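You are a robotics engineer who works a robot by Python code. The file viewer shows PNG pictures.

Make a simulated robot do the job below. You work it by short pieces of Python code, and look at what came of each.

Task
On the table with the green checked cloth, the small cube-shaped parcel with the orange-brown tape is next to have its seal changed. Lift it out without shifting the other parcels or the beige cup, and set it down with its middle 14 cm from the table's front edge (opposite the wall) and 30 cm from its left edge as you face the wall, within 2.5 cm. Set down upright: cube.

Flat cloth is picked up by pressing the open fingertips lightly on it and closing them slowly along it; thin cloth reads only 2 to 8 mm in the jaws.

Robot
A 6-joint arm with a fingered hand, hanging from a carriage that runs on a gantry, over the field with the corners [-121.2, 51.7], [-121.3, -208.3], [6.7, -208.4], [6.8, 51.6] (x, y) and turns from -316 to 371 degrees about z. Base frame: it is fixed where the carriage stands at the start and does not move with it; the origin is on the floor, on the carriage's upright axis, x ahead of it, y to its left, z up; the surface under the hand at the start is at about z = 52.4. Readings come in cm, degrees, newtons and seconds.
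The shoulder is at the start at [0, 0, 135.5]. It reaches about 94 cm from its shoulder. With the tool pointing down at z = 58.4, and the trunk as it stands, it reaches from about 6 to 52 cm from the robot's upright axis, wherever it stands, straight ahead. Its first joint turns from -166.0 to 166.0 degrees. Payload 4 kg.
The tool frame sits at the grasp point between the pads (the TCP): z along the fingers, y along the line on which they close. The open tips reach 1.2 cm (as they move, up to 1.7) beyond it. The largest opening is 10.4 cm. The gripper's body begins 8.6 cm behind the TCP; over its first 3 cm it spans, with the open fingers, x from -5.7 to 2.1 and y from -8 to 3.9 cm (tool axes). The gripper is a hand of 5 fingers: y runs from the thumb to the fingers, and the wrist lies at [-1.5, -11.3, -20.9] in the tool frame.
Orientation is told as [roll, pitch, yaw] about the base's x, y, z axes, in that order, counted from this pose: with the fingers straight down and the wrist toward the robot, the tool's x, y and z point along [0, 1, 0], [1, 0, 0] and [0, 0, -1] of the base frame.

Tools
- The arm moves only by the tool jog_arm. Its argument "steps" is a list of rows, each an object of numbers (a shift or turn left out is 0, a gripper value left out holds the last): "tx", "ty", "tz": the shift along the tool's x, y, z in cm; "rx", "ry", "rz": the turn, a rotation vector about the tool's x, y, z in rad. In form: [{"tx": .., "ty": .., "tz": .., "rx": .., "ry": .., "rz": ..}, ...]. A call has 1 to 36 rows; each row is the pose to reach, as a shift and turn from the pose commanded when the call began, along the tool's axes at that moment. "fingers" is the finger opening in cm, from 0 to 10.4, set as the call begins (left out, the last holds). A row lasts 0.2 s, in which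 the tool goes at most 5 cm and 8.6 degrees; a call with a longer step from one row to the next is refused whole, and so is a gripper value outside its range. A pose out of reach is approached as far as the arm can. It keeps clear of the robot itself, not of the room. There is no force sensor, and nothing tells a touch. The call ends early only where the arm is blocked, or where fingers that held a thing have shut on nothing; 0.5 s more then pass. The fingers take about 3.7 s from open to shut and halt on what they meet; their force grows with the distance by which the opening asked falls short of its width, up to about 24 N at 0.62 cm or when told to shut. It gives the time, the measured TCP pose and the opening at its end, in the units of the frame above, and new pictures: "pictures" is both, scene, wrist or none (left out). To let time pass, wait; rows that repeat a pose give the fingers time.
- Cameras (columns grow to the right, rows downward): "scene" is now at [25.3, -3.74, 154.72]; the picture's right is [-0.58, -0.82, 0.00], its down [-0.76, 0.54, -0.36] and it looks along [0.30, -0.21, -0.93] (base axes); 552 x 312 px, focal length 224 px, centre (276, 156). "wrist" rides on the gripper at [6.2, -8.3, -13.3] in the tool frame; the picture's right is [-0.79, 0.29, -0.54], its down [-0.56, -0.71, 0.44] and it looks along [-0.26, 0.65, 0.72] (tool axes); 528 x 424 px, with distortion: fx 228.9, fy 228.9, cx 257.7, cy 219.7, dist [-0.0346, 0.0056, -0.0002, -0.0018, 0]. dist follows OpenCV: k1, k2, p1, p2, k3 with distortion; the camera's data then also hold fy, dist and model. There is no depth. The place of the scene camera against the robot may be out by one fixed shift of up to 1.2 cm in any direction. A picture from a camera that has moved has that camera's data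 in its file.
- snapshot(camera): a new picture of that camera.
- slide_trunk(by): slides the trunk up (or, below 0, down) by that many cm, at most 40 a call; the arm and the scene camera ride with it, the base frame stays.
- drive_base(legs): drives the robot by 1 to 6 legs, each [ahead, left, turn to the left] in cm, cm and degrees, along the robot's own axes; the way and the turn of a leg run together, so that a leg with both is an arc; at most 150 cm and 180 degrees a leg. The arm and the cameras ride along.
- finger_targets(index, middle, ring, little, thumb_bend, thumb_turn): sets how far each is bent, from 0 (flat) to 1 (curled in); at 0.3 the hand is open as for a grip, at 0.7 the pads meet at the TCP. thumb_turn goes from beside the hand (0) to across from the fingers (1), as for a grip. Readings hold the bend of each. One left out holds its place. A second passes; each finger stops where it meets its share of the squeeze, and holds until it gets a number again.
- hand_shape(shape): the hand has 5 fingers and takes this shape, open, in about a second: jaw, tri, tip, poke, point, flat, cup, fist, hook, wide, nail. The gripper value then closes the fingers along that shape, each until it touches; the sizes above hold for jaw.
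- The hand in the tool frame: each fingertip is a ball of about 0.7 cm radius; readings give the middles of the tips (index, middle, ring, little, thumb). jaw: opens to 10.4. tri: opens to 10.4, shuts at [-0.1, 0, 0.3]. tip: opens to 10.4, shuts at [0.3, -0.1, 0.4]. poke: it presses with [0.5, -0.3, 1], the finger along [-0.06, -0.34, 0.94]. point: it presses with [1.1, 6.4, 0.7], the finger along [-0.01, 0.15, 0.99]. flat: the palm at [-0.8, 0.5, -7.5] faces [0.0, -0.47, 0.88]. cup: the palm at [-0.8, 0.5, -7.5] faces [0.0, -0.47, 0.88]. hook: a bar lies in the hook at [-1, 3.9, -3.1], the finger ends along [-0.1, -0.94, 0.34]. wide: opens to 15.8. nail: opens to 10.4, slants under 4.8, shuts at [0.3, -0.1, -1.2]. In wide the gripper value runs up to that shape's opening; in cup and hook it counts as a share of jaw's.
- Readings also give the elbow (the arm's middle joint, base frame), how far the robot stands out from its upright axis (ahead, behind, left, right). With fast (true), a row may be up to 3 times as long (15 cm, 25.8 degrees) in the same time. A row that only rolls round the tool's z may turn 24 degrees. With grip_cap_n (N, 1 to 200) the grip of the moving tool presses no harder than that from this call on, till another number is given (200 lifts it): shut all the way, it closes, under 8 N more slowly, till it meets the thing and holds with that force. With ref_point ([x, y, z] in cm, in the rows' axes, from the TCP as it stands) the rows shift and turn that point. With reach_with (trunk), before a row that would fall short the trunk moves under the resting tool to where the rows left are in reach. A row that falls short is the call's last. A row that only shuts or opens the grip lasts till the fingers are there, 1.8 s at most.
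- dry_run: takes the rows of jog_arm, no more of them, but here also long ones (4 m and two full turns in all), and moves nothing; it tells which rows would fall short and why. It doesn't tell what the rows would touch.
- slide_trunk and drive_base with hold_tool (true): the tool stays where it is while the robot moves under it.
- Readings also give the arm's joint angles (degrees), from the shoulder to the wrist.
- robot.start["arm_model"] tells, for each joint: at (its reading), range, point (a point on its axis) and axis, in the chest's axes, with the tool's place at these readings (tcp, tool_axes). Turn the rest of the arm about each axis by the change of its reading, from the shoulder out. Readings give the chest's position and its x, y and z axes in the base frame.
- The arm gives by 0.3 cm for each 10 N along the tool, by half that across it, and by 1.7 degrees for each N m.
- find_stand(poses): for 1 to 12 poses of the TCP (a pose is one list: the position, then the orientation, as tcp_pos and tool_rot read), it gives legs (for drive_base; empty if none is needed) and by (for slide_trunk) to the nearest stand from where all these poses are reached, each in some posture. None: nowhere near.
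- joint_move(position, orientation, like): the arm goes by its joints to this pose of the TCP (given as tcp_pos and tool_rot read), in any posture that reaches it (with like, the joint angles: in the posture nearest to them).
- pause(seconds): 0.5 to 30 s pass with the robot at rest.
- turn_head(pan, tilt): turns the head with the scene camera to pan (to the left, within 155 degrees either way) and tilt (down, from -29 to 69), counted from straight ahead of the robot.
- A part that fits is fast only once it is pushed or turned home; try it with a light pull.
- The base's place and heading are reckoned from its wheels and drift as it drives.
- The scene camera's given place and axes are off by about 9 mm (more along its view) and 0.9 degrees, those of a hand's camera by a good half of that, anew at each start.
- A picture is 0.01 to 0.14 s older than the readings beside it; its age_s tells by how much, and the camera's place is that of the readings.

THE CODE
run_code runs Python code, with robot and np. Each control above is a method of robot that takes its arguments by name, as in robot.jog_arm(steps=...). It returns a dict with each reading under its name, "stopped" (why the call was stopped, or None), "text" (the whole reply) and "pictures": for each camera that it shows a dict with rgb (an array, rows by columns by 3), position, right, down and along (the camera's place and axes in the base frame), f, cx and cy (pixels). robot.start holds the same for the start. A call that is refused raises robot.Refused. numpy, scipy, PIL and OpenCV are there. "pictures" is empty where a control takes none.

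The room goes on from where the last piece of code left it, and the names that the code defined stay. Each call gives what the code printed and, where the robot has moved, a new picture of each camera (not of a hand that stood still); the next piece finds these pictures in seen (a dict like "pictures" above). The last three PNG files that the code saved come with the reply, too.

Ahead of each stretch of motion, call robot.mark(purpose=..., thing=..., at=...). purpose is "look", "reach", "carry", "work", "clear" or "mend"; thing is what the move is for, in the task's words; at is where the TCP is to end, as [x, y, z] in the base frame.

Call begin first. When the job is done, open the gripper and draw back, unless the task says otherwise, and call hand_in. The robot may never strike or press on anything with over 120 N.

Request:
begin()

```text
The code runs in /workdir/runs/start0.
t: 0.0
tcp_pos: [36.86, -30.29, 82.87]
tool_rot: [-0.1, 0.0, -0.1]
grip_width: 10.38
shape: jaw
bend: [0.3, 0.3, 0.3, 0.3, 0.3, 0.98]
fingertips: [[1.09, 5.78, 0.3], [-1.06, 5.93, 0.41], [-3.07, 5.94, -0.01], [-5.47, 5.5, -1.78], [-0.05, -5.92, 0.21]]
joint angles: [62.2, 16.8, 0.0, 88.7, -83.7, -57.7, 25.9]
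elbow: [6.79, -13.01, 100.54]
trunk travel left (down, up): [-30.5, 29.3]
robot x, y, heading: [0.09, -0.11, 0.0]
stands out: [44.4, 9.6, 9.6, 40.4]
chest position: [0.03, 0.08, 135.35]
chest axes: [[1.0, 0.0, 0.0], [0.0, 1.0, 0.0], [0.0, 0.0, 1.0]]
head pan, tilt: [-35.1, 68.8]
at 0 s; pictures: scene, wrist
```

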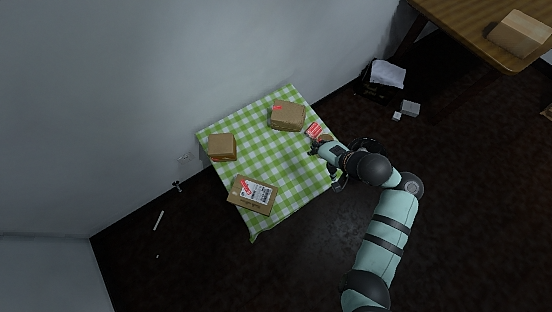

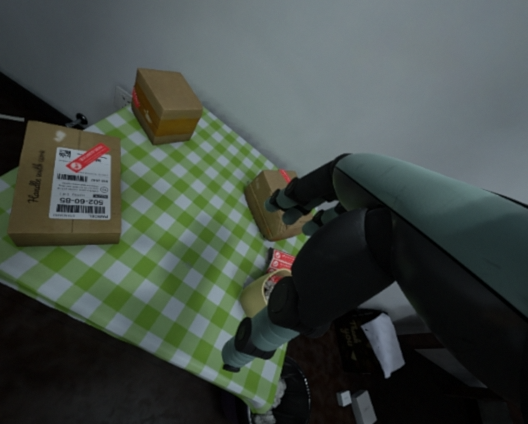

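```python
from PIL import Image
import cv2
s=robot.start
print({k:v for k,v in s.items() if k not in('pictures','text')})
for n,p in s['pictures'].items():
    print(n,{k:v for k,v in p.items() if k!='rgb'})
S0=s['pictures']['scene'];W0=s['pictures']['wrist']
def crop(p,box,k,name):
    im=Image.fromarray(p['rgb']).crop(box); im=im.resize((im.width*k,im.height*k),Image.BICUBIC); im.save(name)
crop(S0,(180,70,380,260),6,'a.png')
crop(W0,(0,0,528,424),3,'b.png')
```

```text
{'stopped': None, 't': 0.0, 'tcp_pos': [36.86, -30.29, 82.87], 'tool_rot': [-0.1, 0.0, -0.1], 'grip_width': 10.38, 'shape': 'jaw', 'bend': [0.3, 0.3, 0.3, 0.3, 0.3, 0.98], 'fingertips': [[1.09, 5.78, 0.3], [-1.06, 5.93, 0.41], [-3.07, 5.94, -0.01], [-5.47, 5.5, -1.78], [-0.05, -5.92, 0.21]], 'joint angles': [62.2, 16.8, 0.0, 88.7, -83.7, -57.7, 25.9], 'elbow': [6.79, -13.01, 100.54], 'trunk travel left (down, up)': [-30.5, 29.3], 'robot x, y, heading': [0.09, -0.11, 0.0], 'stands out': [44.4, 9.6, 9.6, 40.4], 'chest position': [0.03, 0.08, 135.35], 'chest axes': [[1.0, 0.0, 0.0], [0.0, 1.0, 0.0], [0.0, 0.0, 1.0]], 'head pan, tilt': [-35.1, 68.8], 'arm_model': {'at': [62.24, 16.78, 0.0, 88.68, -83.65, -57.66, 25.95], 'range': [[-164.0, 164.0], [-66.0, 124.0], [0.0, 0.0], [2.0, 147.0], [-84.0, 84.0], [-115.0, 115.0], [-172.0, 172.0]], 'point': [[0.0, 0.0, 10.28], [0.0, 0.0, 0.0], [1.52, -2.88, -10.8], [6.73, -12.78, -34.91], [18.24, -34.64, -31.97], [25.5, -31.76, -31.74], [29.71, -31.77, -37.33]], 'axis': [[0.0, 0.0, -1.0], [-0.8849, -0.4658, 0.0], [0.0, 0.0, 0.0], [-0.8849, -0.4658, 0.0], [0.1241, -0.2358, -0.9639], [0.3484, -0.8992, 0.2648], [0.6019, -0.002, -0.7986]], 'slides': [False, False, False, False, False, False, False], 'tcp': [36.85, -30.31, -52.66], 'tool_axes': [[0.0012, 1.0, -0.0016], [1.0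, -0.0012, 0.0001], [0.0001, -0.0016, -1.0]]}}
scene {'position': array([ 25.3 ,  -3.74, 154.72]), 'right': array([-0.5754, -0.8179,  0.    ]), 'down': array([-0.7623,  0.5363, -0.3624]), 'along': array([ 0.2964, -0.2085, -0.932 ]), 'f': 223.5, 'cx': 276.0, 'cy': 156.0, 'age_s': 0.132}
wrist {'position': array([ 28.53, -24.14,  96.16]), 'right': array([ 0.2876, -0.789 ,  0.5429]), 'down': array([-0.7062, -0.5577, -0.4364]), 'along': array([ 0.6471, -0.2579, -0.7176]), 'f': 228.9, 'cx': 257.7, 'cy': 219.7, 'fy': 228.9, 'dist': array([-0.0346,  0.0056, -0.0002, -0.0018,  0.    ]), 'model': 'radial', 'age_s': 0.113}
at 0 s; pictures: a.png, b.png
```

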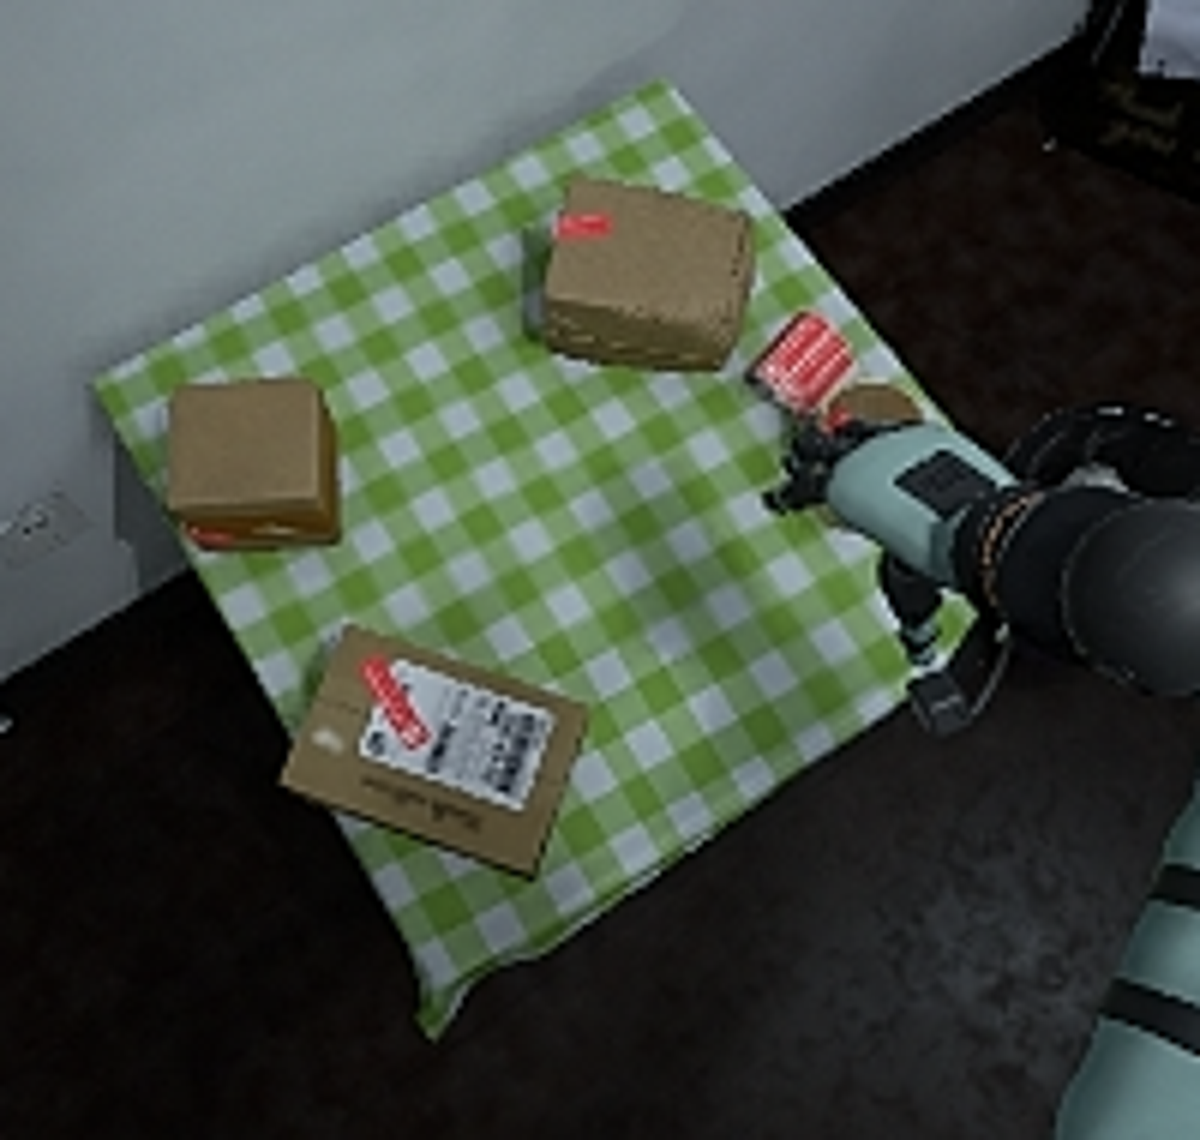

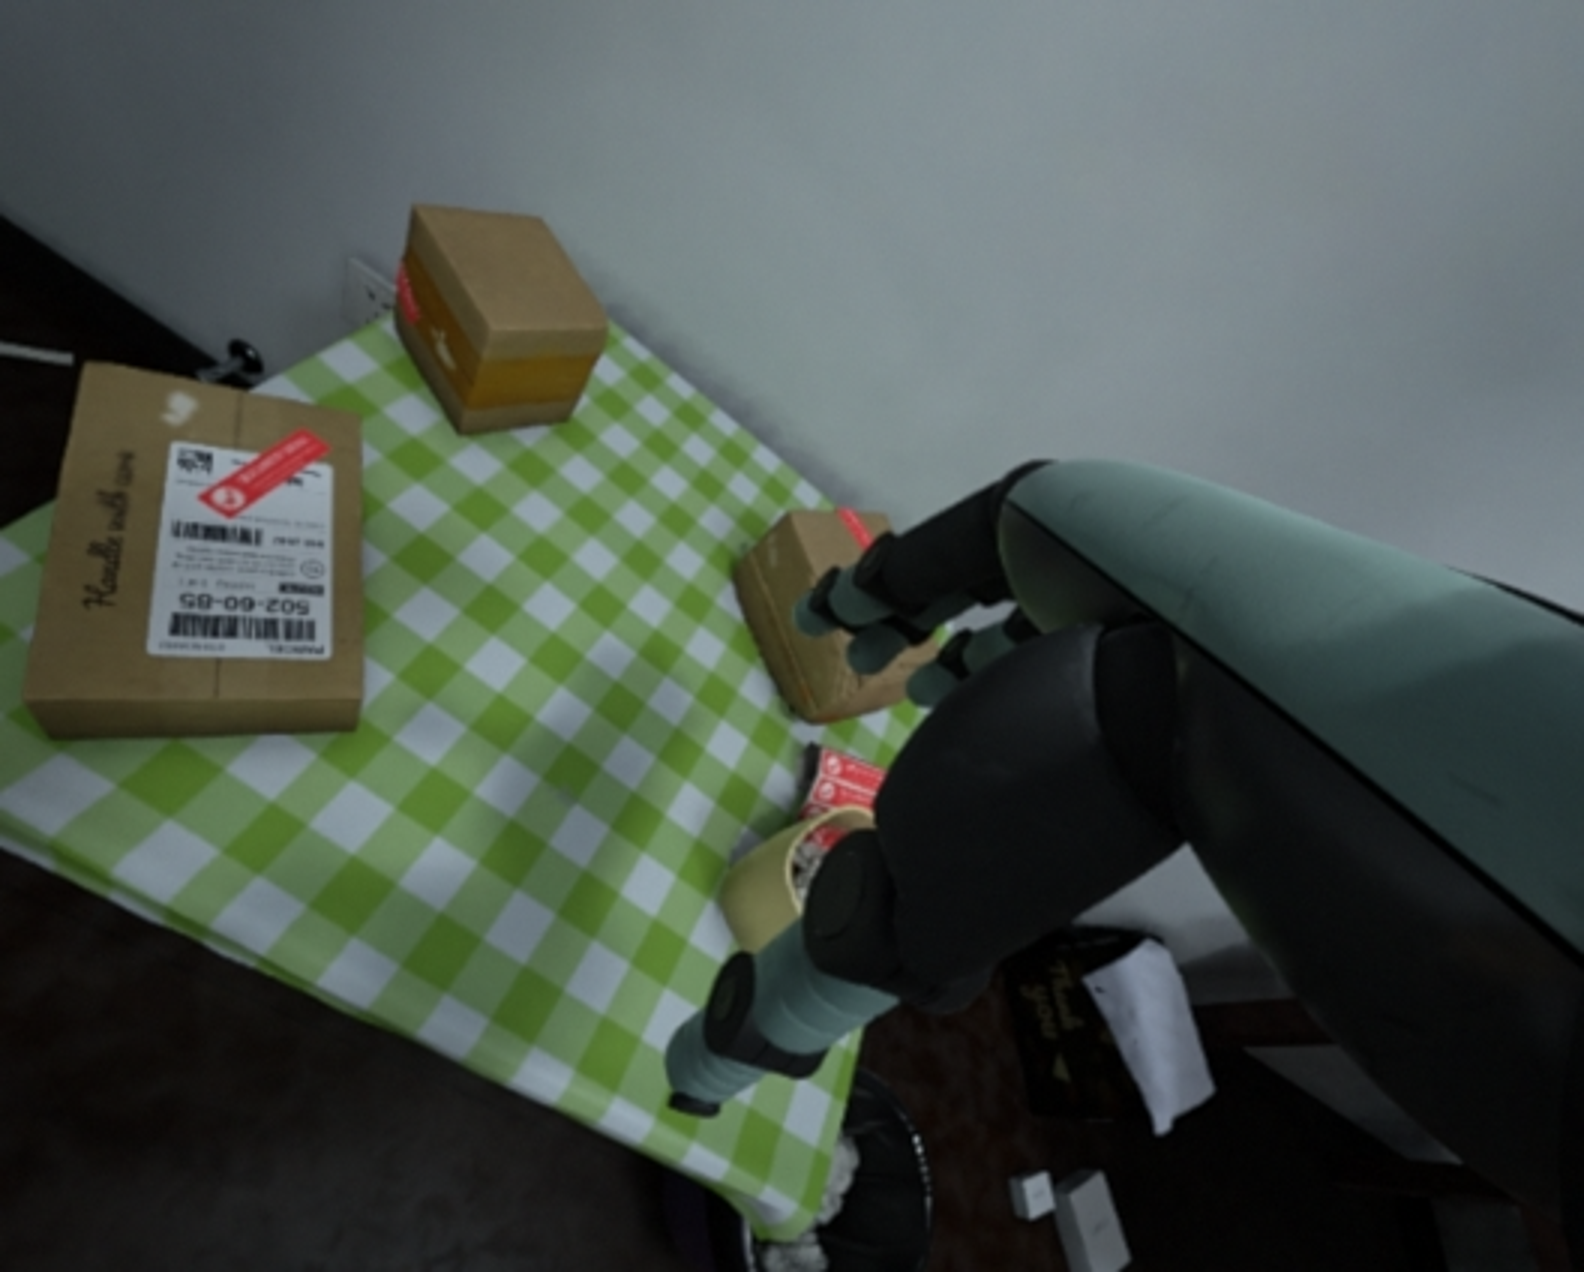

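```python
def ray(p,u,v):
    if 'dist' in p:
        K=np.array([[p['f'],0,p['cx']],[0,p['fy'],p['cy']],[0,0,1]])
        x,y=cv2.undistortPoints(np.array([[[u,v]]],float),K,np.array(p['dist'],float))[0,0]
    else:
        x,y=(u-p['cx'])/p['f'],(v-p['cy'])/p['f']
    d=x*np.array(p['right'])+y*np.array(p['down'])+np.array(p['along'])
    return np.array(p['position']),d/np.linalg.norm(d)
def onz(p,u,v,z):
    o,d=ray(p,u,v); return o+d*(z-o[2])/d[2]
def proj(p,P):
    P=np.atleast_2d(P)-np.array(p['position'])
    x=P@np.array(p['right']);y=P@np.array(p['down']);z=P@np.array(p['along'])
    x=x/z;y=y/z
    if 'dist' in p:
        k1,k2,p1,p2,k3=p['dist'];r2=x*x+y*y;c=1+k1*r2+k2*r2**2+k3*r2**3
        x,y=x*c+2*p1*x*y+p2*(r2+2*x*x),y*c+p1*(r2+2*y*y)+2*p2*x*y
    return np.stack([x*p['f']+p['cx'],y*p.get('fy',p['f'])+p['cy']],-1)
def tri(obs):
    A=np.zeros((3,3));b=np.zeros(3);R=[]
    for p,u,v in obs:
        o,d=ray(p,u,v);M=np.eye(3)-np.outer(d,d);A+=M;b+=M@o;R.append((M,o))
    X=np.linalg.solve(A,b);return X.round(2),[round(float(np.linalg.norm(M@(X-o))),2) for M,o in R]
def sc(x,y): return (S0,180+(x+.5)/6-.5,70+(y+.5)/6-.5)
def wr(x,y): return (W0,(x+.5)/3-.5,(y+.5)/3-.5)
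for n,a,b in [('top FL',(168,510),(414,205)),('top FR',(320,502),(488,330)),('top BR',(320,378),(607,322)),('top BL',(172,384),(540,216)),('bot FR',(340,543),(463,434)),
  ('flat1',(281,782),(86,362)),('flat2',(347,623),(361,412)),('flat3',(589,705),(361,699)),('flat4',(535,878),(24,699))]:
    print(n,tri([sc(*a),wr(*b)]))
for n,a in [('BL',(92,382)),('BR',(665,80)),('FL',(425,985)),('FR',(975,610)),('left',(250,675)),('front',(700,845)),('front',(880,722))]:
    print(n,onz(*sc(*a),52.4).round(1))
def ortho(p,z,x0=15,x1=85,y0=-50,y1=25,k=14):
    xs=np.arange(x1,x0,-1/k);ys=np.arange(y1,y0,-1/k)
    X,Y=np.meshgrid(xs,ys,indexing='ij')
    P=np.stack([X.ravel(),Y.ravel(),np.full(X.size,z)],-1)
    uv=proj(p,P).reshape(*X.shape,2).astype(np.float32)
    im=cv2.remap(p['rgb'],uv[...,0],uv[...,1],cv2.INTER_CUBIC)
    im=np.ascontiguousarray(im)
    for x in range(int(np.ceil(x0/10)*10),x1,10):
        r=int((x1-x)*k);cv2.line(im,(0,r),(im.shape[1],r),(255,255,0),1);cv2.putText(im,str(x),(2,r-3),0,.5,(255,255,0))
    for y in range(int(np.ceil(y0/10)*10),y1,10):
        c=int((y1-y)*k);cv2.line(im,(c,0),(c,im.shape[0]),(255,255,0),1);cv2.putText(im,str(y),(c+2,12),0,.5,(255,255,0))
    return Image.fromarray(im)
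ortho(S0,52.4).save('a.png');ortho(W0,52.4).save('b.png')
```

```text
top FL (array([ 7.169e+01, -5.000e-02,  6.446e+01]), [0.06, 0.06])
top FR (array([65.75, -9.33, 64.73]), [0.03, 0.03])
top BR (array([ 73.72, -14.12,  65.49]), [0.35, 0.35])
top BL (array([80.06, -4.98, 64.82]), [0.25, 0.25])
bot FR (array([66.43, -9.51, 54.61]), [0.12, 0.12])
flat1 (array([51.57,  3.75, 58.71]), [0.02, 0.02])
flat2 (array([58.83, -6.34, 59.21]), [0.09, 0.09])
flat3 (array([ 43.53, -17.5 ,  58.74]), [0.09, 0.09])
flat4 (array([36.04, -7.4 , 58.31]), [0.38, 0.38])
BL [91.9  0.1 52.4]
BR [ 89.3 -58.7  52.4]
FL [34.7  3.2 52.4]
FR [ 33.2 -48.   52.4]
left [61.9  2.  52.4]
front [ 31.2 -19.   52.4]
front [ 30.6 -36.   52.4]
at 0 s; pictures: a.png, b.png
```

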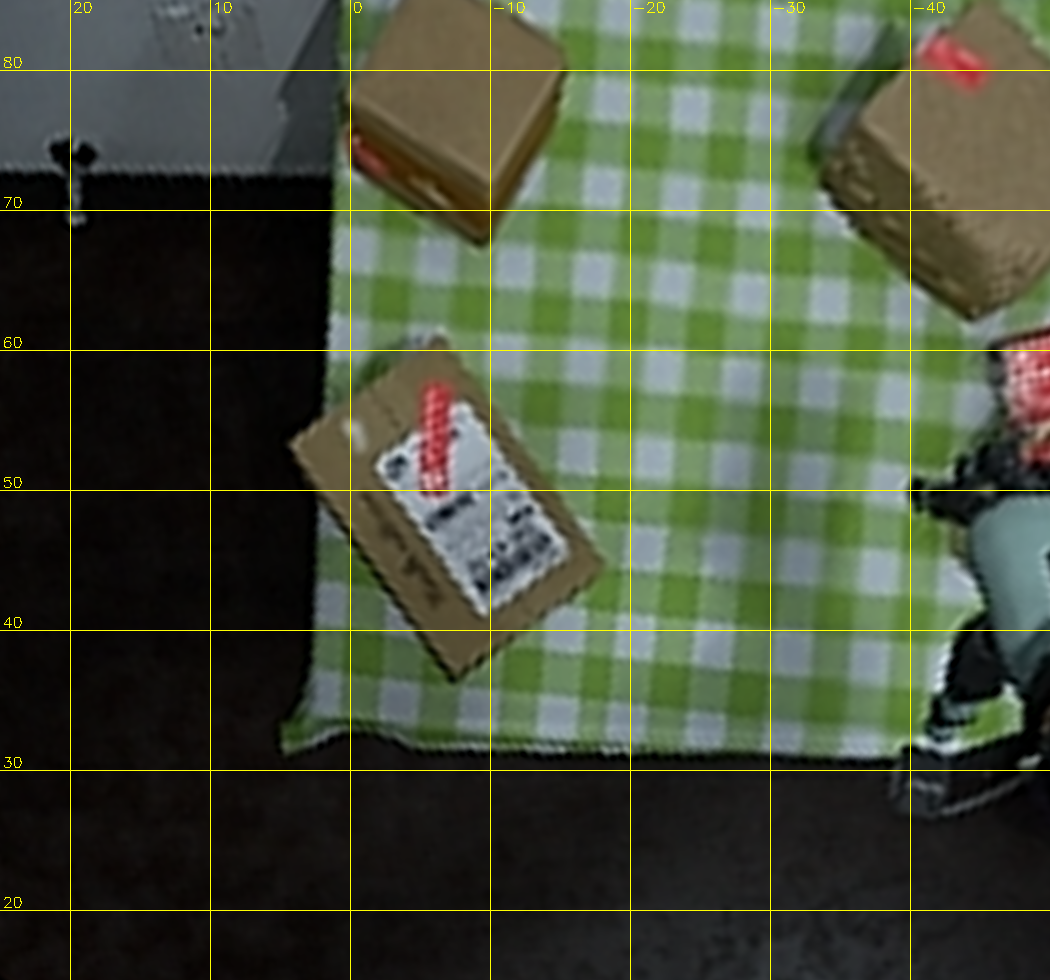

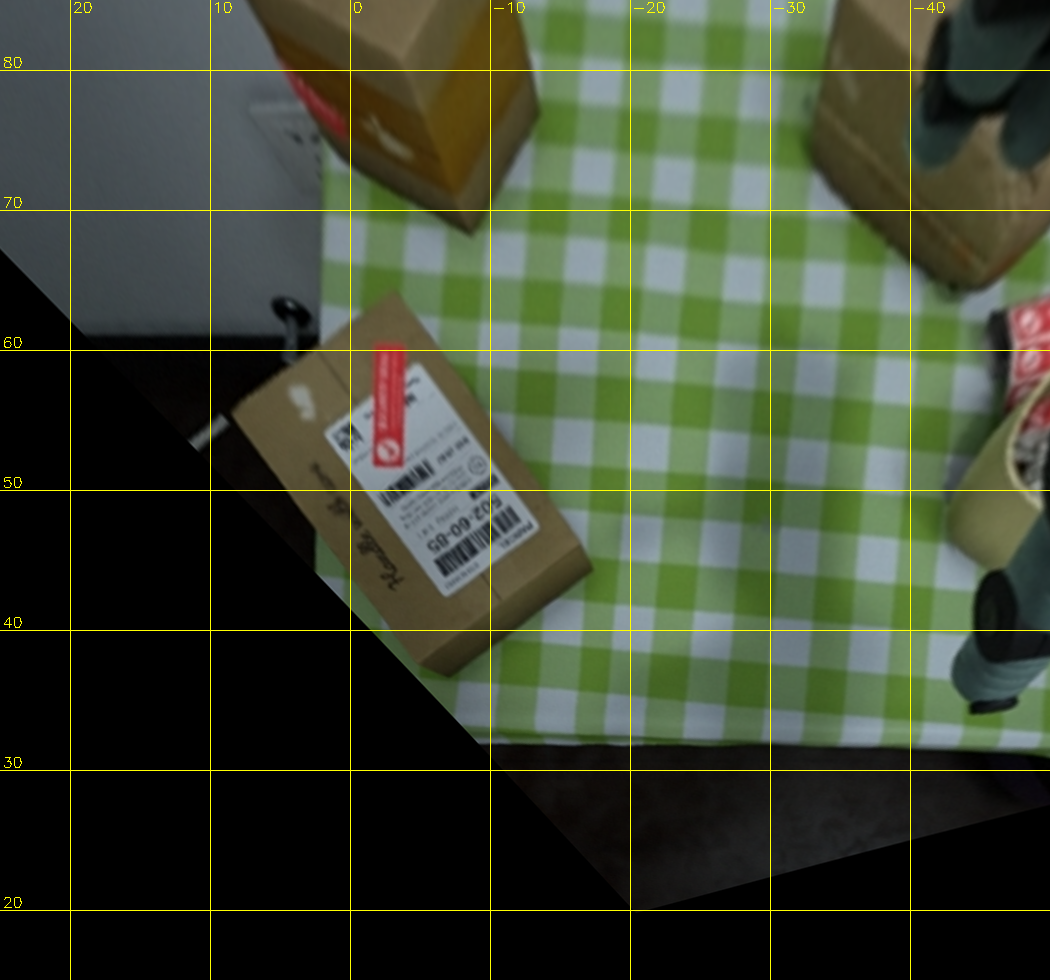

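```python
def avg(cam,n=6):
    L=[robot.snapshot(camera=cam)['pictures'][cam] for i in range(n)]
    p=dict(L[-1]);p['rgb']=np.clip(np.mean([l['rgb'].astype(float) for l in L],0)+.5,0,255).astype(np.uint8);return p
S0=avg('scene');W0=avg('wrist')
print(S0['position'],W0['position'],W0['along'])
ortho(S0,52.4,22,100,-68,12,13).save('a.png');ortho(W0,52.4,22,100,-68,12,13).save('b.png')
A=Image.fromarray(S0['rgb']).crop((195,120,250,175)).resize((770,770),Image.BICUBIC)
B=Image.fromarray(W0['rgb']).crop((112,52,222,162)).resize((770,770),Image.BICUBIC)
C=Image.new('RGB',(1540,770));C.paste(A,(0,0));C.paste(B,(770,0));C.save('c.png')
```

```text
[ 25.3   -3.74 154.72] [ 28.53 -24.14  96.16] [ 0.6471 -0.2579 -0.7176]
at 0 s; pictures: a.png, b.png, c.png
```

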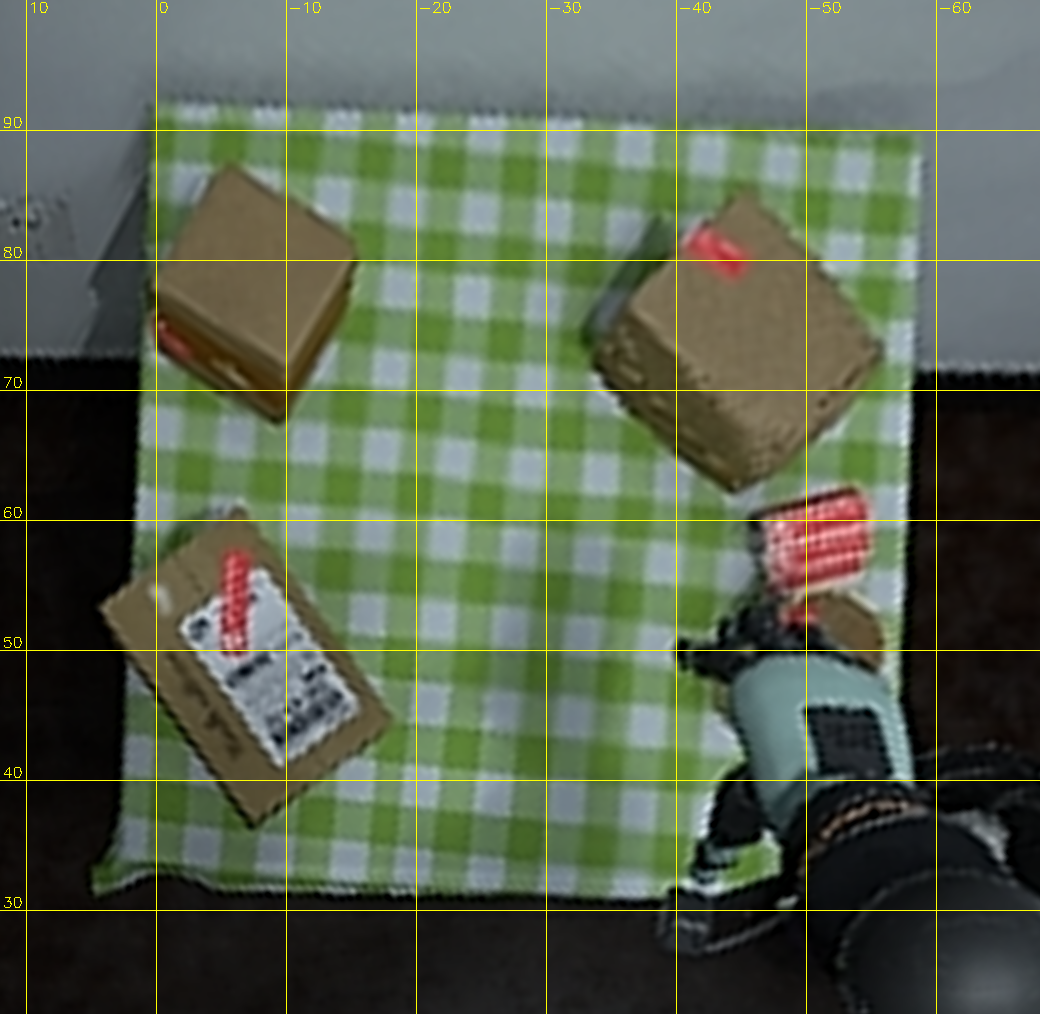

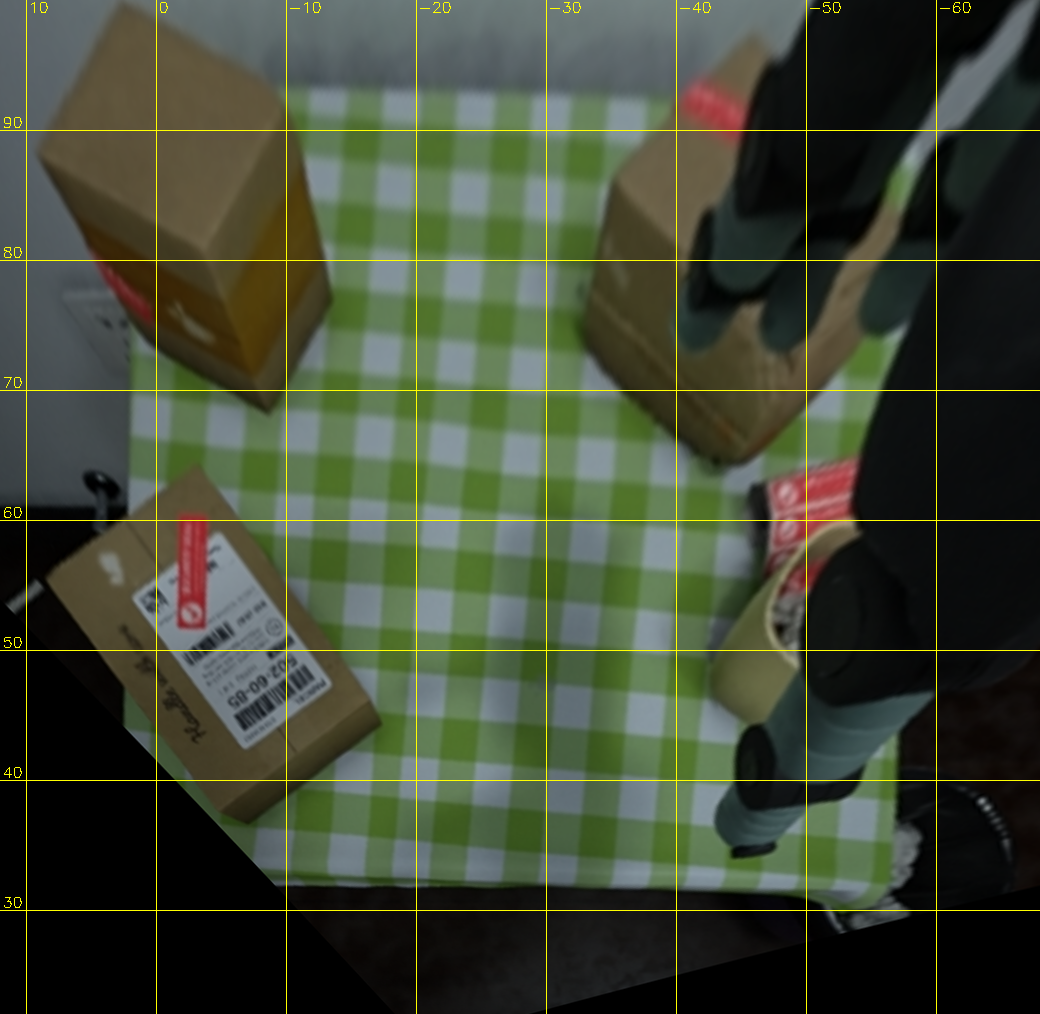

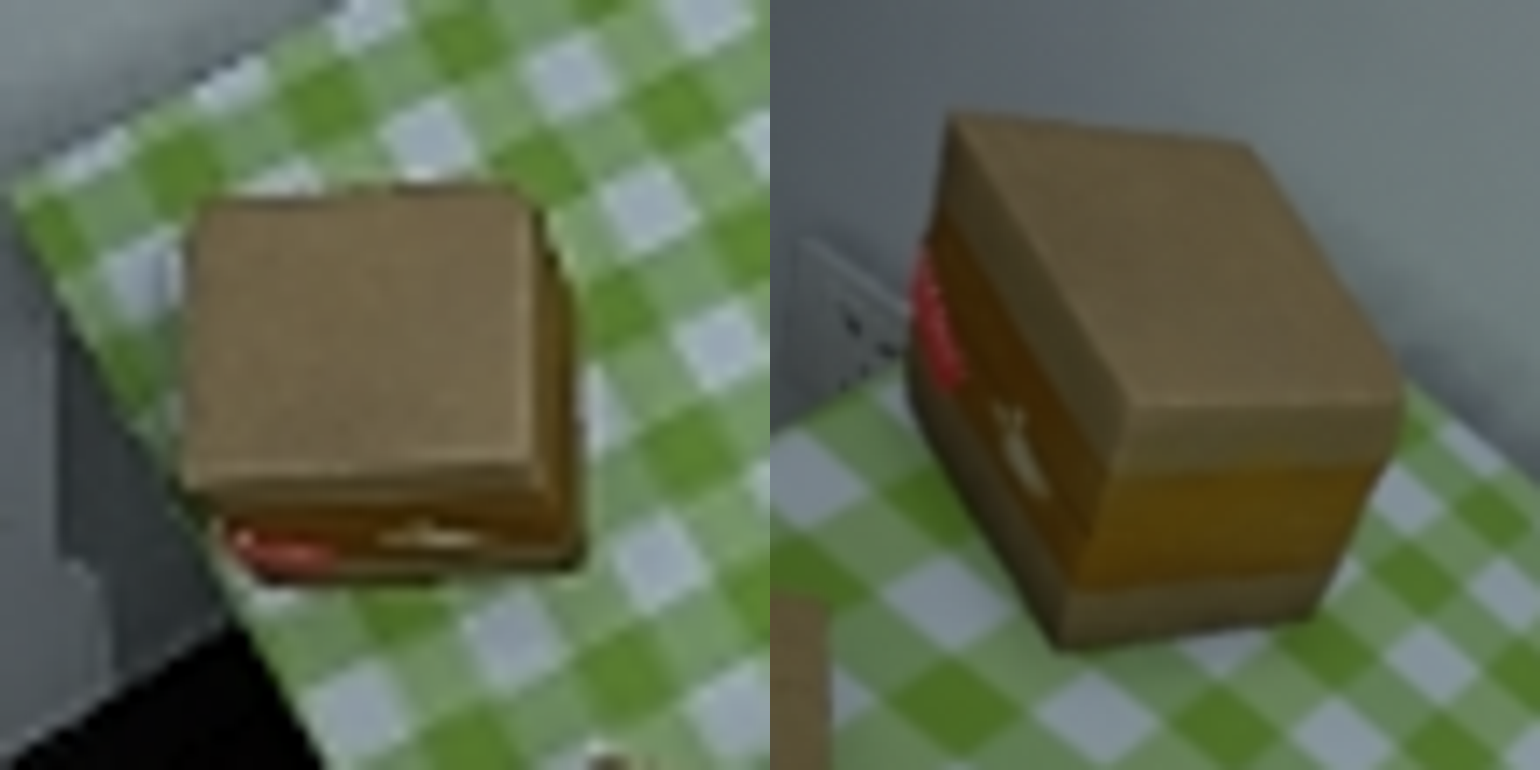

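```python
from scipy import ndimage as ni
from scipy.optimize import least_squares
from scipy.spatial.transform import Rotation as Ro
def rawortho(p,z,x0=22,x1=100,y0=-68,y1=12,k=10):
    xs=np.arange(x1,x0,-1/k);ys=np.arange(y1,y0,-1/k)
    X,Y=np.meshgrid(xs,ys,indexing='ij')
    P=np.stack([X.ravel(),Y.ravel(),np.full(X.size,z)],-1)
    uv=proj(p,P).reshape(*X.shape,2).astype(np.float32)
    Q=P-p['position'];bad=((Q@p['along'])/np.linalg.norm(Q,axis=1)<0.5).reshape(X.shape);uv[bad]=-10
    return cv2.remap(p['rgb'],uv[...,0],uv[...,1],cv2.INTER_CUBIC)
def whites(p,z=52.4,pitch=5.6,ang=-2.3,thr=0.88):
    im=rawortho(p,z);g=im[...,2].astype(np.float32)
    r=np.arange(-27,28)/10;A,B=np.meshgrid(-r,-r,indexing='ij');t=np.radians(ang)
    a=A*np.cos(t)+B*np.sin(t);b=-A*np.sin(t)+B*np.cos(t)
    T=ni.gaussian_filter(((abs(a)<pitch/4)*1.+(abs(b)<pitch/4)),2).astype(np.float32)
    M=cv2.matchTemplate(g,T,cv2.TM_CCOEFF_NORMED)
    out=[]
    for i,j in zip(*np.where((M==ni.maximum_filter(M,25))&(M>thr))):
        if not(0<i<M.shape[0]-1 and 0<j<M.shape[1]-1):continue
        di=.5*(M[i-1,j]-M[i+1,j])/(M[i-1,j]-2*M[i,j]+M[i+1,j]);dj=.5*(M[i,j-1]-M[i,j+1])/(M[i,j-1]-2*M[i,j]+M[i,j+1])
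        out.append([100-(i+di+27)/10,12-(j+dj+27)/10,z])
    out=np.array(out);return out,proj(p,out)
Ps,Us=whites(S0);Pw,Uw=whites(W0)
def index(P,o,px,py,ang):
    o=P[np.argmin(np.linalg.norm(P[:,:2]-o,axis=1)),:2]
    t=np.radians(ang);D=P[:,:2]-o
    I=np.stack([(D[:,0]*np.cos(t)+D[:,1]*np.sin(t))/px,(-D[:,0]*np.sin(t)+D[:,1]*np.cos(t))/py],-1)
    print(o,len(P),np.abs(I-I.round()).max(0));return I.round()
Is=index(Ps,[58.7,-25.3],5.55,5.55,-2.3);Iw=index(Pw,[59.4,-24.6],5.7,5.6,-2)
for P,I in((Ps,Is),(Pw,Iw)):
    for q,i in zip(P,I):
        if i[1]==0 or i[0]==1: print(i,q.round(1))
    print()
```

```text
[ 58.0131889 -27.8422336] 46 [0.49361665 0.42986686]
[ 59.4831382  -21.87474379] 44 [0.4920554  0.34375269]
[ 6. -0.] [ 89.4 -31.1  52.4]
[ 5. -0.] [ 83.1 -30.5  52.4]
[ 3. -0.] [ 76.7 -29.8  52.4]
[ 2. -0.] [ 70.3 -29.1  52.4]
[1. 4.] [66.3 -6.  52.4]
[1. 3.] [ 65.9 -11.8  52.4]
[1. 2.] [ 65.4 -17.4  52.4]
[1. 1.] [ 64.8 -23.   52.4]
[ 1. -0.] [ 64.  -28.6  52.4]
[ 1. -1.] [ 63.5 -34.2  52.4]
[0. 0.] [ 58.  -27.8  52.4]
[-1.  0.] [ 51.8 -27.1  52.4]
[-2.  0.] [ 45.3 -26.4  52.4]
[-3.  0.] [ 39.1 -25.9  52.4]

[ 6. -0.] [ 91.6 -24.5  52.4]
[ 5. -0.] [ 85.2 -24.1  52.4]
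[ 3. -0.] [ 78.6 -23.6  52.4]
[ 2. -0.] [ 72.2 -23.1  52.4]
[1. 4.] [67.9  0.3 52.4]
[1. 3.] [67.1 -5.3 52.4]
[1. 2.] [ 66.8 -11.1  52.4]
[1. 1.] [ 66.4 -16.8  52.4]
[ 1. -0.] [ 65.8 -22.4  52.4]
[ 1. -1.] [ 65.1 -28.1  52.4]
[ 1. -2.] [ 64.7 -33.8  52.4]
[ 1. -3.] [ 63.9 -39.2  52.4]
[0. 0.] [ 59.5 -21.9  52.4]
[-1.  0.] [ 53.  -21.3  52.4]
[-2.  0.] [ 46.5 -20.8  52.4]
[-3.  0.] [ 40.2 -20.2  52.4]
[-4.  0.] [ 34.1 -19.7  52.4]
at 0 s; pictures: none, as the robot has not moved
```

```python
Is=index(Ps,[58.0,-27.8],6.3,5.6,-5.8);Iw=index(Pw,[58.9,-27.5],6.42,5.65,-5.3)
def corr(p,c):
    # c: shift (cam axes, cm) and rotation (cam axes, deg)
    R=np.stack([p['right'],p['down'],p['along']],1);q=dict(p)
    q['position']=np.array(p['position'])+R@c[:3]
    R=R@Ro.from_rotvec(np.radians(c[3:6])).as_matrix()
    q['right'],q['down'],q['along']=R.T;return q
def boxpts(b,zt):
    x,y,th,a,w,h=b;t=np.radians(th);u=np.array([np.cos(t),np.sin(t),0]);v=np.array([-np.sin(t),np.cos(t),0]);c=np.array([x,y,zt])
    D={}
    for n,(i,j) in dict(FL=(-1,1),FR=(-1,-1),BR=(1,-1),BL=(1,1)).items():
        D['b'+n]=c+i*a/2*u+j*w/2*v;D['t'+n]=D['b'+n]+[0,0,h]
    return D
cs=lambda x,y:(195+(x+.5)/14-.5,120+(y+.5)/14-.5)
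cw=lambda x,y:(112+(x-770+.5)/7-.5,52+(y+.5)/7-.5)
Bs=dict(tFL=cs(180,484),tFR=cs(532,468),tBR=cs(532,185),tBL=cs(195,205),bFR=cs(585,572),bFL=cs(245,587))
Bw=dict(tFL=cw(952,110),tFR=cw(1130,407),tBR=cw(1408,390),tBL=cw(1250,143),bFR=cw(1060,653),bBR=cw(1312,618),bFL=cw(908,395))
def grid(I,g,zt): return np.c_[g[0]+I[:,0]*g[2]+I[:,1]*g[3],g[1]+I[:,0]*g[4]+I[:,1]*g[5],np.full(len(I),zt)]
def res(x,szt=0.5):
    a,b,zt,g,bx=x[:6],x[6:12],x[12],x[13:19],x[19:25]
    s=corr(S0,a);w=corr(W0,b);D=boxpts(bx,zt)
    r=[(proj(s,grid(Is,g,zt))-Us).ravel()/.3,(proj(w,grid(Iw,g,zt))-Uw).ravel()/.4]
    r+=[(proj(s,D[k])[0]-Bs[k])/.5 for k in Bs]+[(proj(w,D[k])[0]-Bw[k])/.8 for k in Bw]
    r+=[a/[.7,.7,.9,.55,.55,.55],b/[.3,.3,.4,.3,.3,.3],[(zt-52.4)/szt]]
    return np.concatenate(r)
x0=np.r_[np.zeros(12),52.4,58,-27.8,6.27,.56,-.63,5.57,73,-7,-32,9.5,11,10]
np.set_printoptions(suppress=True,precision=2,linewidth=150)
for szt in(.2,.6,3):
    f=least_squares(res,x0,args=(szt,),loss='soft_l1');sd=np.sqrt(np.diag(np.linalg.inv(f.jac.T@f.jac)))
    print(szt,f.cost,'\n',f.x[:12],'\n',f.x[12:],'\n',sd[12:])
    if szt==.6:X1=f.x
```

```text
[ 58.0131889 -27.8422336] 46 [0.06169886 0.13082938]
[ 58.96249146 -27.47304159] 44 [0.06853382 0.16596732]
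0.2 100.08373865554817 
 [-0.42 -0.81 -0.09 -0.61  0.03 -0.56 -0.09  0.13  0.01 -0.63 -0.51  0.05] 
 [ 52.43  57.75 -27.41   6.26   0.55  -0.56   5.57  73.87  -6.59 -30.83   9.7   11.03  10.56] 
 [0.2  0.44 0.44 0.05 0.04 0.04 0.04 0.53 0.51 0.74 0.17 0.18 0.18]
0.6 100.03648296096281 
 [-0.4  -0.8   0.   -0.62  0.03 -0.56 -0.08  0.12 -0.03 -0.63 -0.51  0.05] 
 [ 52.57  57.67 -27.39   6.25   0.55  -0.56   5.56  73.75  -6.62 -30.83   9.68  11.01  10.53] 
 [0.53 0.5  0.44 0.07 0.04 0.04 0.06 0.64 0.52 0.74 0.19 0.2  0.2 ]
3 99.92062261601052 
 [-0.35 -0.79  0.23 -0.63  0.05 -0.57 -0.05  0.09 -0.12 -0.61 -0.51  0.04] 
 [ 52.93  57.48 -27.34   6.21   0.55  -0.55   5.52  73.47  -6.69 -30.82   9.63  10.95  10.47] 
 [0.92 0.65 0.44 0.1  0.04 0.04 0.09 0.89 0.54 0.74 0.22 0.24 0.24]
at 0 s; pictures: none, as the robot has not moved
```

```python
s=corr(S0,X1[:6]);w=corr(W0,X1[6:12]);zt=X1[12]
rs=proj(s,grid(Is,X1[13:19],zt))-Us;rw=proj(w,grid(Iw,X1[13:19],zt))-Uw
print(rs.std(0),rw.std(0),np.abs(rs).max(),np.abs(rw).max())
D=boxpts(X1[19:],zt)
print({k:(proj(s,D[k])[0]-Bs[k]).round(1) for k in Bs},{k:(proj(w,D[k])[0]-Bw[k]).round(1) for k in Bw})
ortho(s,zt,22,100,-68,12,13).save('a.png');ortho(w,zt,22,100,-68,12,13).save('b.png')
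for poses in ([[73.7,-6.6,59,0,0,-31],[73.7,-6.6,72,0,0,-31]],[[73.7,-6.6,59,0,0,-31],[73.7,-6.6,72,0,0,-31],[46,-28,59,0,0,-31],[46,-28,72,0,0,-31]],[[73.7,-6.6,59,0,0,-31],[73.7,-6.6,72,0,0,-31],[46,-28,59,0,0,0],[46,-28,72,0,0,0]]):
    r=robot.find_stand(poses=poses);print(r['text'])
```

```text
[0.41 0.19] [0.77 0.88] 1.4292568376990857 4.695670575798658
{'tFL': array([-0.2, -0.3]), 'tFR': array([-0.3, -0.6]), 'tBR': array([-0.2, -0.1]), 'tBL': array([-0.4, -0.1]), 'bFR': array([-0.2, -0.1]), 'bFL': array([1.3, 0.2])} {'tFL': array([0.1, 0.3]), 'tFR': array([ 0.2, -0.4]), 'tBR': array([0.7, 1.8]), 'tBL': array([-0.4,  0.4]), 'bFR': array([-0.7,  0.1]), 'bBR': array([-0.5,  0.9]), 'bFL': array([-0.7, -0.1])}
legs: [[6.42, 0.01, 0.0]]
by: -30.0
legs: [[6.42, 0.01, 0.0]]
by: -30.0
legs: None
by: None
at 0 s; pictures: scene, wrist, a.png, b.png
```

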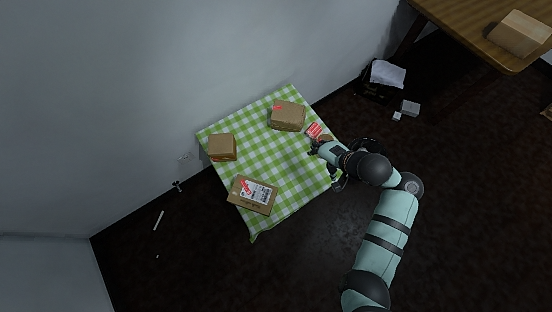

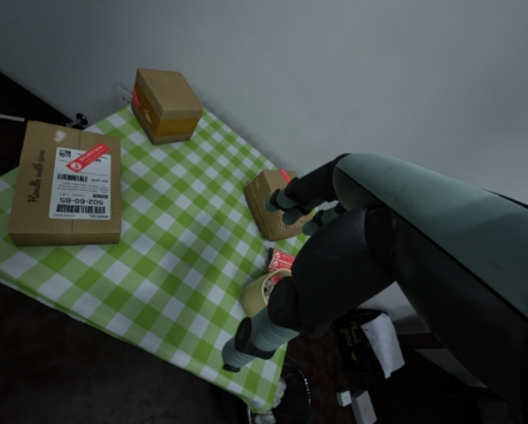

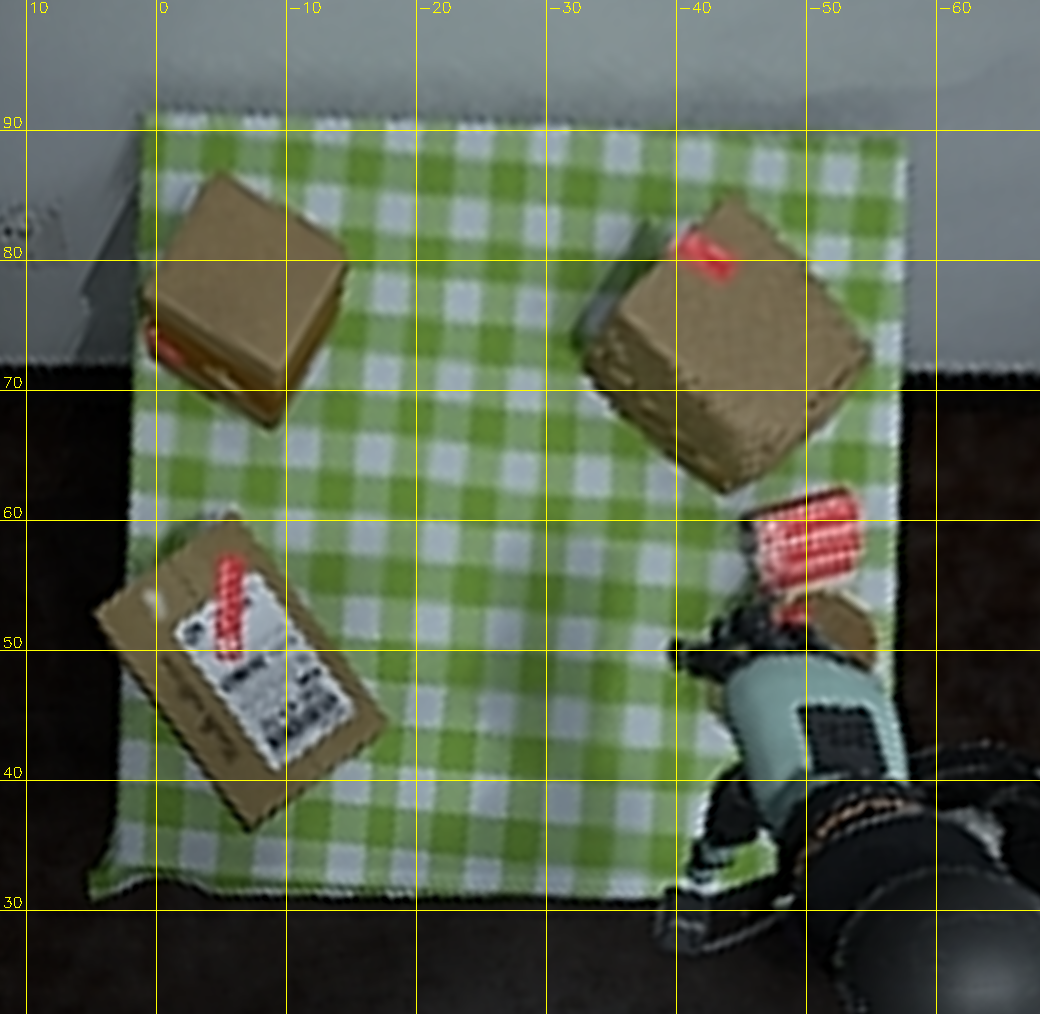

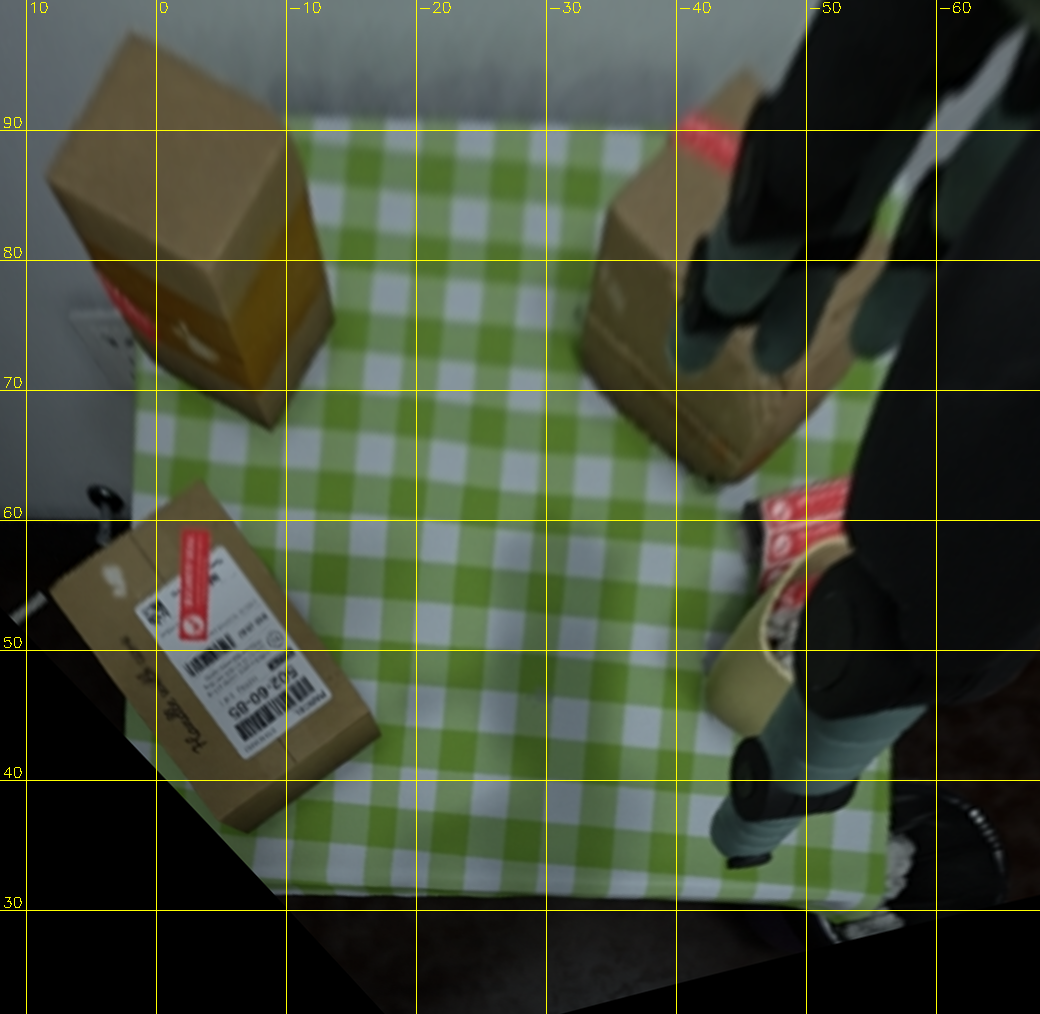

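```python
AM=robot.start['arm_model'];q0=np.array(AM['at']);rng=np.array(AM['range']);J=[0,1,3,4,5,6]
def fk(q):
    p=np.array(AM['tcp'],float);R=np.array(AM['tool_axes']).T
    for i in J[::-1]:
        a=np.array(AM['axis'][i]);a=a/np.linalg.norm(a);c=np.array(AM['point'][i])
        M=Ro.from_rotvec(a*np.radians(q[i]-q0[i])).as_matrix();p=c+M@(p-c);R=M@R
    return p,R
RB=np.array([[0,1,0],[1,0,0],[0,0,-1.]]).T
def rot(rpy): return Ro.from_euler('xyz',rpy,degrees=True).as_matrix()@RB
def ik(P,R,chest,qi):
    def r(x):
        q=np.zeros(7);q[J]=x;p,M=fk(q)
        return np.r_[p+chest-P,20*Ro.from_matrix(M@R.T).as_rotvec()]
    f=least_squares(r,np.clip(np.array(qi)[J],rng[J,0]+.01,rng[J,1]-.01),bounds=(rng[J,0],rng[J,1]));q=np.zeros(7);q[J]=f.x
    return q,round(float(np.linalg.norm(f.fun)),2)
q=q0
print('hold tool while lowering')
for dz in (0,-10,-20,-30):
    q,e=ik(np.array([36.86,-30.29,82.8]),rot([0,0,0]),np.array([0,0,135.35+dz]),q);print(dz,q.round(0),e)
for by in (-10,0,8,15):
  for dz in (-20,-25,-30):
    ch=np.array([6.4,by,135.35+dz]);print('base y',by,'dz',dz)
    for P in ([74,-6,60.3],[74,-6,72],[46,-27,72],[46,-27,60.3]):
        q,e=ik(np.array(P),rot([0,0,-31]),ch,[20,40,0,60,-40,-30,0]);print('   ',P,q.round(0),e)
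```

```text
hold tool while lowering
0 [ 62.  17.   0.  89. -84. -58.  26.] 0.03
-10 [ 61.  14.   0. 107. -84. -59.  36.] 5.17
-20 [ 61.  13.   0. 121. -84. -57.  43.] 9.72
-30 [ 63.  16.   0. 130. -84. -51.  50.] 13.89
base y -10 dz -20
    [74, -6, 60.3] [-13.  41.   0.  40.  37. -46.   9.] 0.0
    [74, -6, 72] [-15.  44.   0.  58.  61. -60. -17.] 0.0
    [46, -27, 72] [ 32.   1.   0. 125. -39. -89.  38.] 0.0
    [46, -27, 60.3] [ 19.  -6.   0. 110.  18. -66.  -7.] 0.0
base y -10 dz -25
    [74, -6, 60.3] [-14.  41.   0.  50.  46. -54.  -1.] 0.0
    [74, -6, 72] [-16.  48.   0.  60.  72. -63. -30.] 0.0
    [46, -27, 72] [ 27.   4.   0. 131. -17. -98.  20.] 0.0
    [46, -27, 60.3] [ 14.  -3.   0. 116.  39. -74. -24.] 0.0
base y -10 dz -30
    [74, -6, 60.3] [-15.  43.   0.  57.  57. -59. -13.] 0.0
    [74, -6, 72] [-16.  53.   0.  61.  84. -64. -42.] 0.0
    [46, -27, 72] [  26.    9.    0.  135.  -10. -108.   14.] 0.0
    [46, -27, 60.3] [ 36.   3.   0. 122. -64. -87.  60.] 0.0
base y 0 dz -20
    [74, -6, 60.3] [ -2.  38.   0.  46.  30. -48.   5.] 0.0
    [74, -6, 72] [ -5.  41.   0.  64.  52. -63. -19.] 0.0
    [46, -27, 72] [ 50.  14.   0. 113. -84. -79.  69.] 0.99
    [46, -27, 60.3] [ 41.   1.   0. 102. -14. -65.   5.] 0.0
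base y 0 dz -25
    [74, -6, 60.3] [ -3.  38.   0.  56.  38. -56.  -4.] 0.0
    [74, -6, 72] [ -6.  45.   0.  66.  65. -67. -32.] 0.0
    [46, -27, 72] [ 49.  14.   0. 120. -84. -80.  71.] 3.54
    [46, -27, 60.3] [ 43.   3.   0. 108. -27. -74.  16.] 0.0
base y 0 dz -30
    [74, -6, 60.3] [ -4.  40.   0.  62.  48. -62. -15.] 0.0
    [74, -6, 72] [  11.   52.    0.   71.  -84. -100.  102.] 3.41
    [46, -27, 72] [  35.   15.    0.  126.   11. -105.  -14.] 0.0
    [46, -27, 60.3] [ 50.  14.   0. 110. -84. -79.  69.] 0.1
base y 8 dz -20
    [74, -6, 60.3] [  7.  39.   0.  45.  21. -47.   4.] 0.0
    [74, -6, 72] [  4.  40.   0.  64.  40. -65. -15.] 0.0
    [46, -27, 72] [ 57.  23.   0. 100. -84. -75.  63.] 0.18
    [46, -27, 60.3] [ 51.  10.   0.  91. -27. -63.   8.] 0.0
base y 8 dz -25
    [74, -6, 60.3] [  6.  38.   0.  56.  27. -56.  -3.] 0.0
    [74, -6, 72] [  3.  44.   0.  67.  53. -69. -28.] 0.0
    [46, -27, 72] [ 56.  23.   0. 107. -84. -76.  65.] 2.79
    [46, -27, 60.3] [ 53.  13.   0.  97. -42. -70.  22.] 0.0
base y 8 dz -30
    [74, -6, 60.3] [  5.  39.   0.  63.  36. -63. -11.] 0.0
    [74, -6, 72] [  2.  50.   0.  67.  68. -72. -44.] 0.0
    [46, -27, 72] [ 56.  23.   0. 113. -84. -76.  67.] 5.26
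    [46, -27, 60.3] [ 57.  20.   0. 100. -73. -74.  52.] 0.0
base y 15 dz -20
    [74, -6, 60.3] [ 14.  43.   0.  38.  14. -44.   4.] 0.0
    [74, -6, 72] [ 13.  41.   0.  61.  26. -65.  -9.] 0.0
    [46, -27, 72] [ 61.  28.   0.  89. -72. -71.  46.] 0.0
    [46, -27, 60.3] [ 57.  19.   0.  78. -31. -59.   6.] 0.0
base y 15 dz -25
    [74, -6, 60.3] [ 14.  40.   0.  51.  18. -54.  -1.] 0.0
    [74, -6, 72] [ 12.  44.   0.  65.  37. -71. -20.] 0.0
    [46, -27, 72] [ 61.  32.   0.  92. -84. -73.  60.] 1.39
    [46, -27, 60.3] [ 59.  21.   0.  85. -43. -66.  18.] 0.0
base y 15 dz -30
    [74, -6, 60.3] [ 13.  41.   0.  59.  24. -62.  -7.] 0.0
    [74, -6, 72] [ 10.  49.   0.  66.  52. -74. -34.] 0.0
    [46, -27, 72] [ 61.  33.   0.  98. -84. -73.  62.] 3.93
    [46, -27, 60.3] [ 61.  26.   0.  88. -63. -71.  37.] 0.0
at 0 s; pictures: none, as the robot has not moved
```

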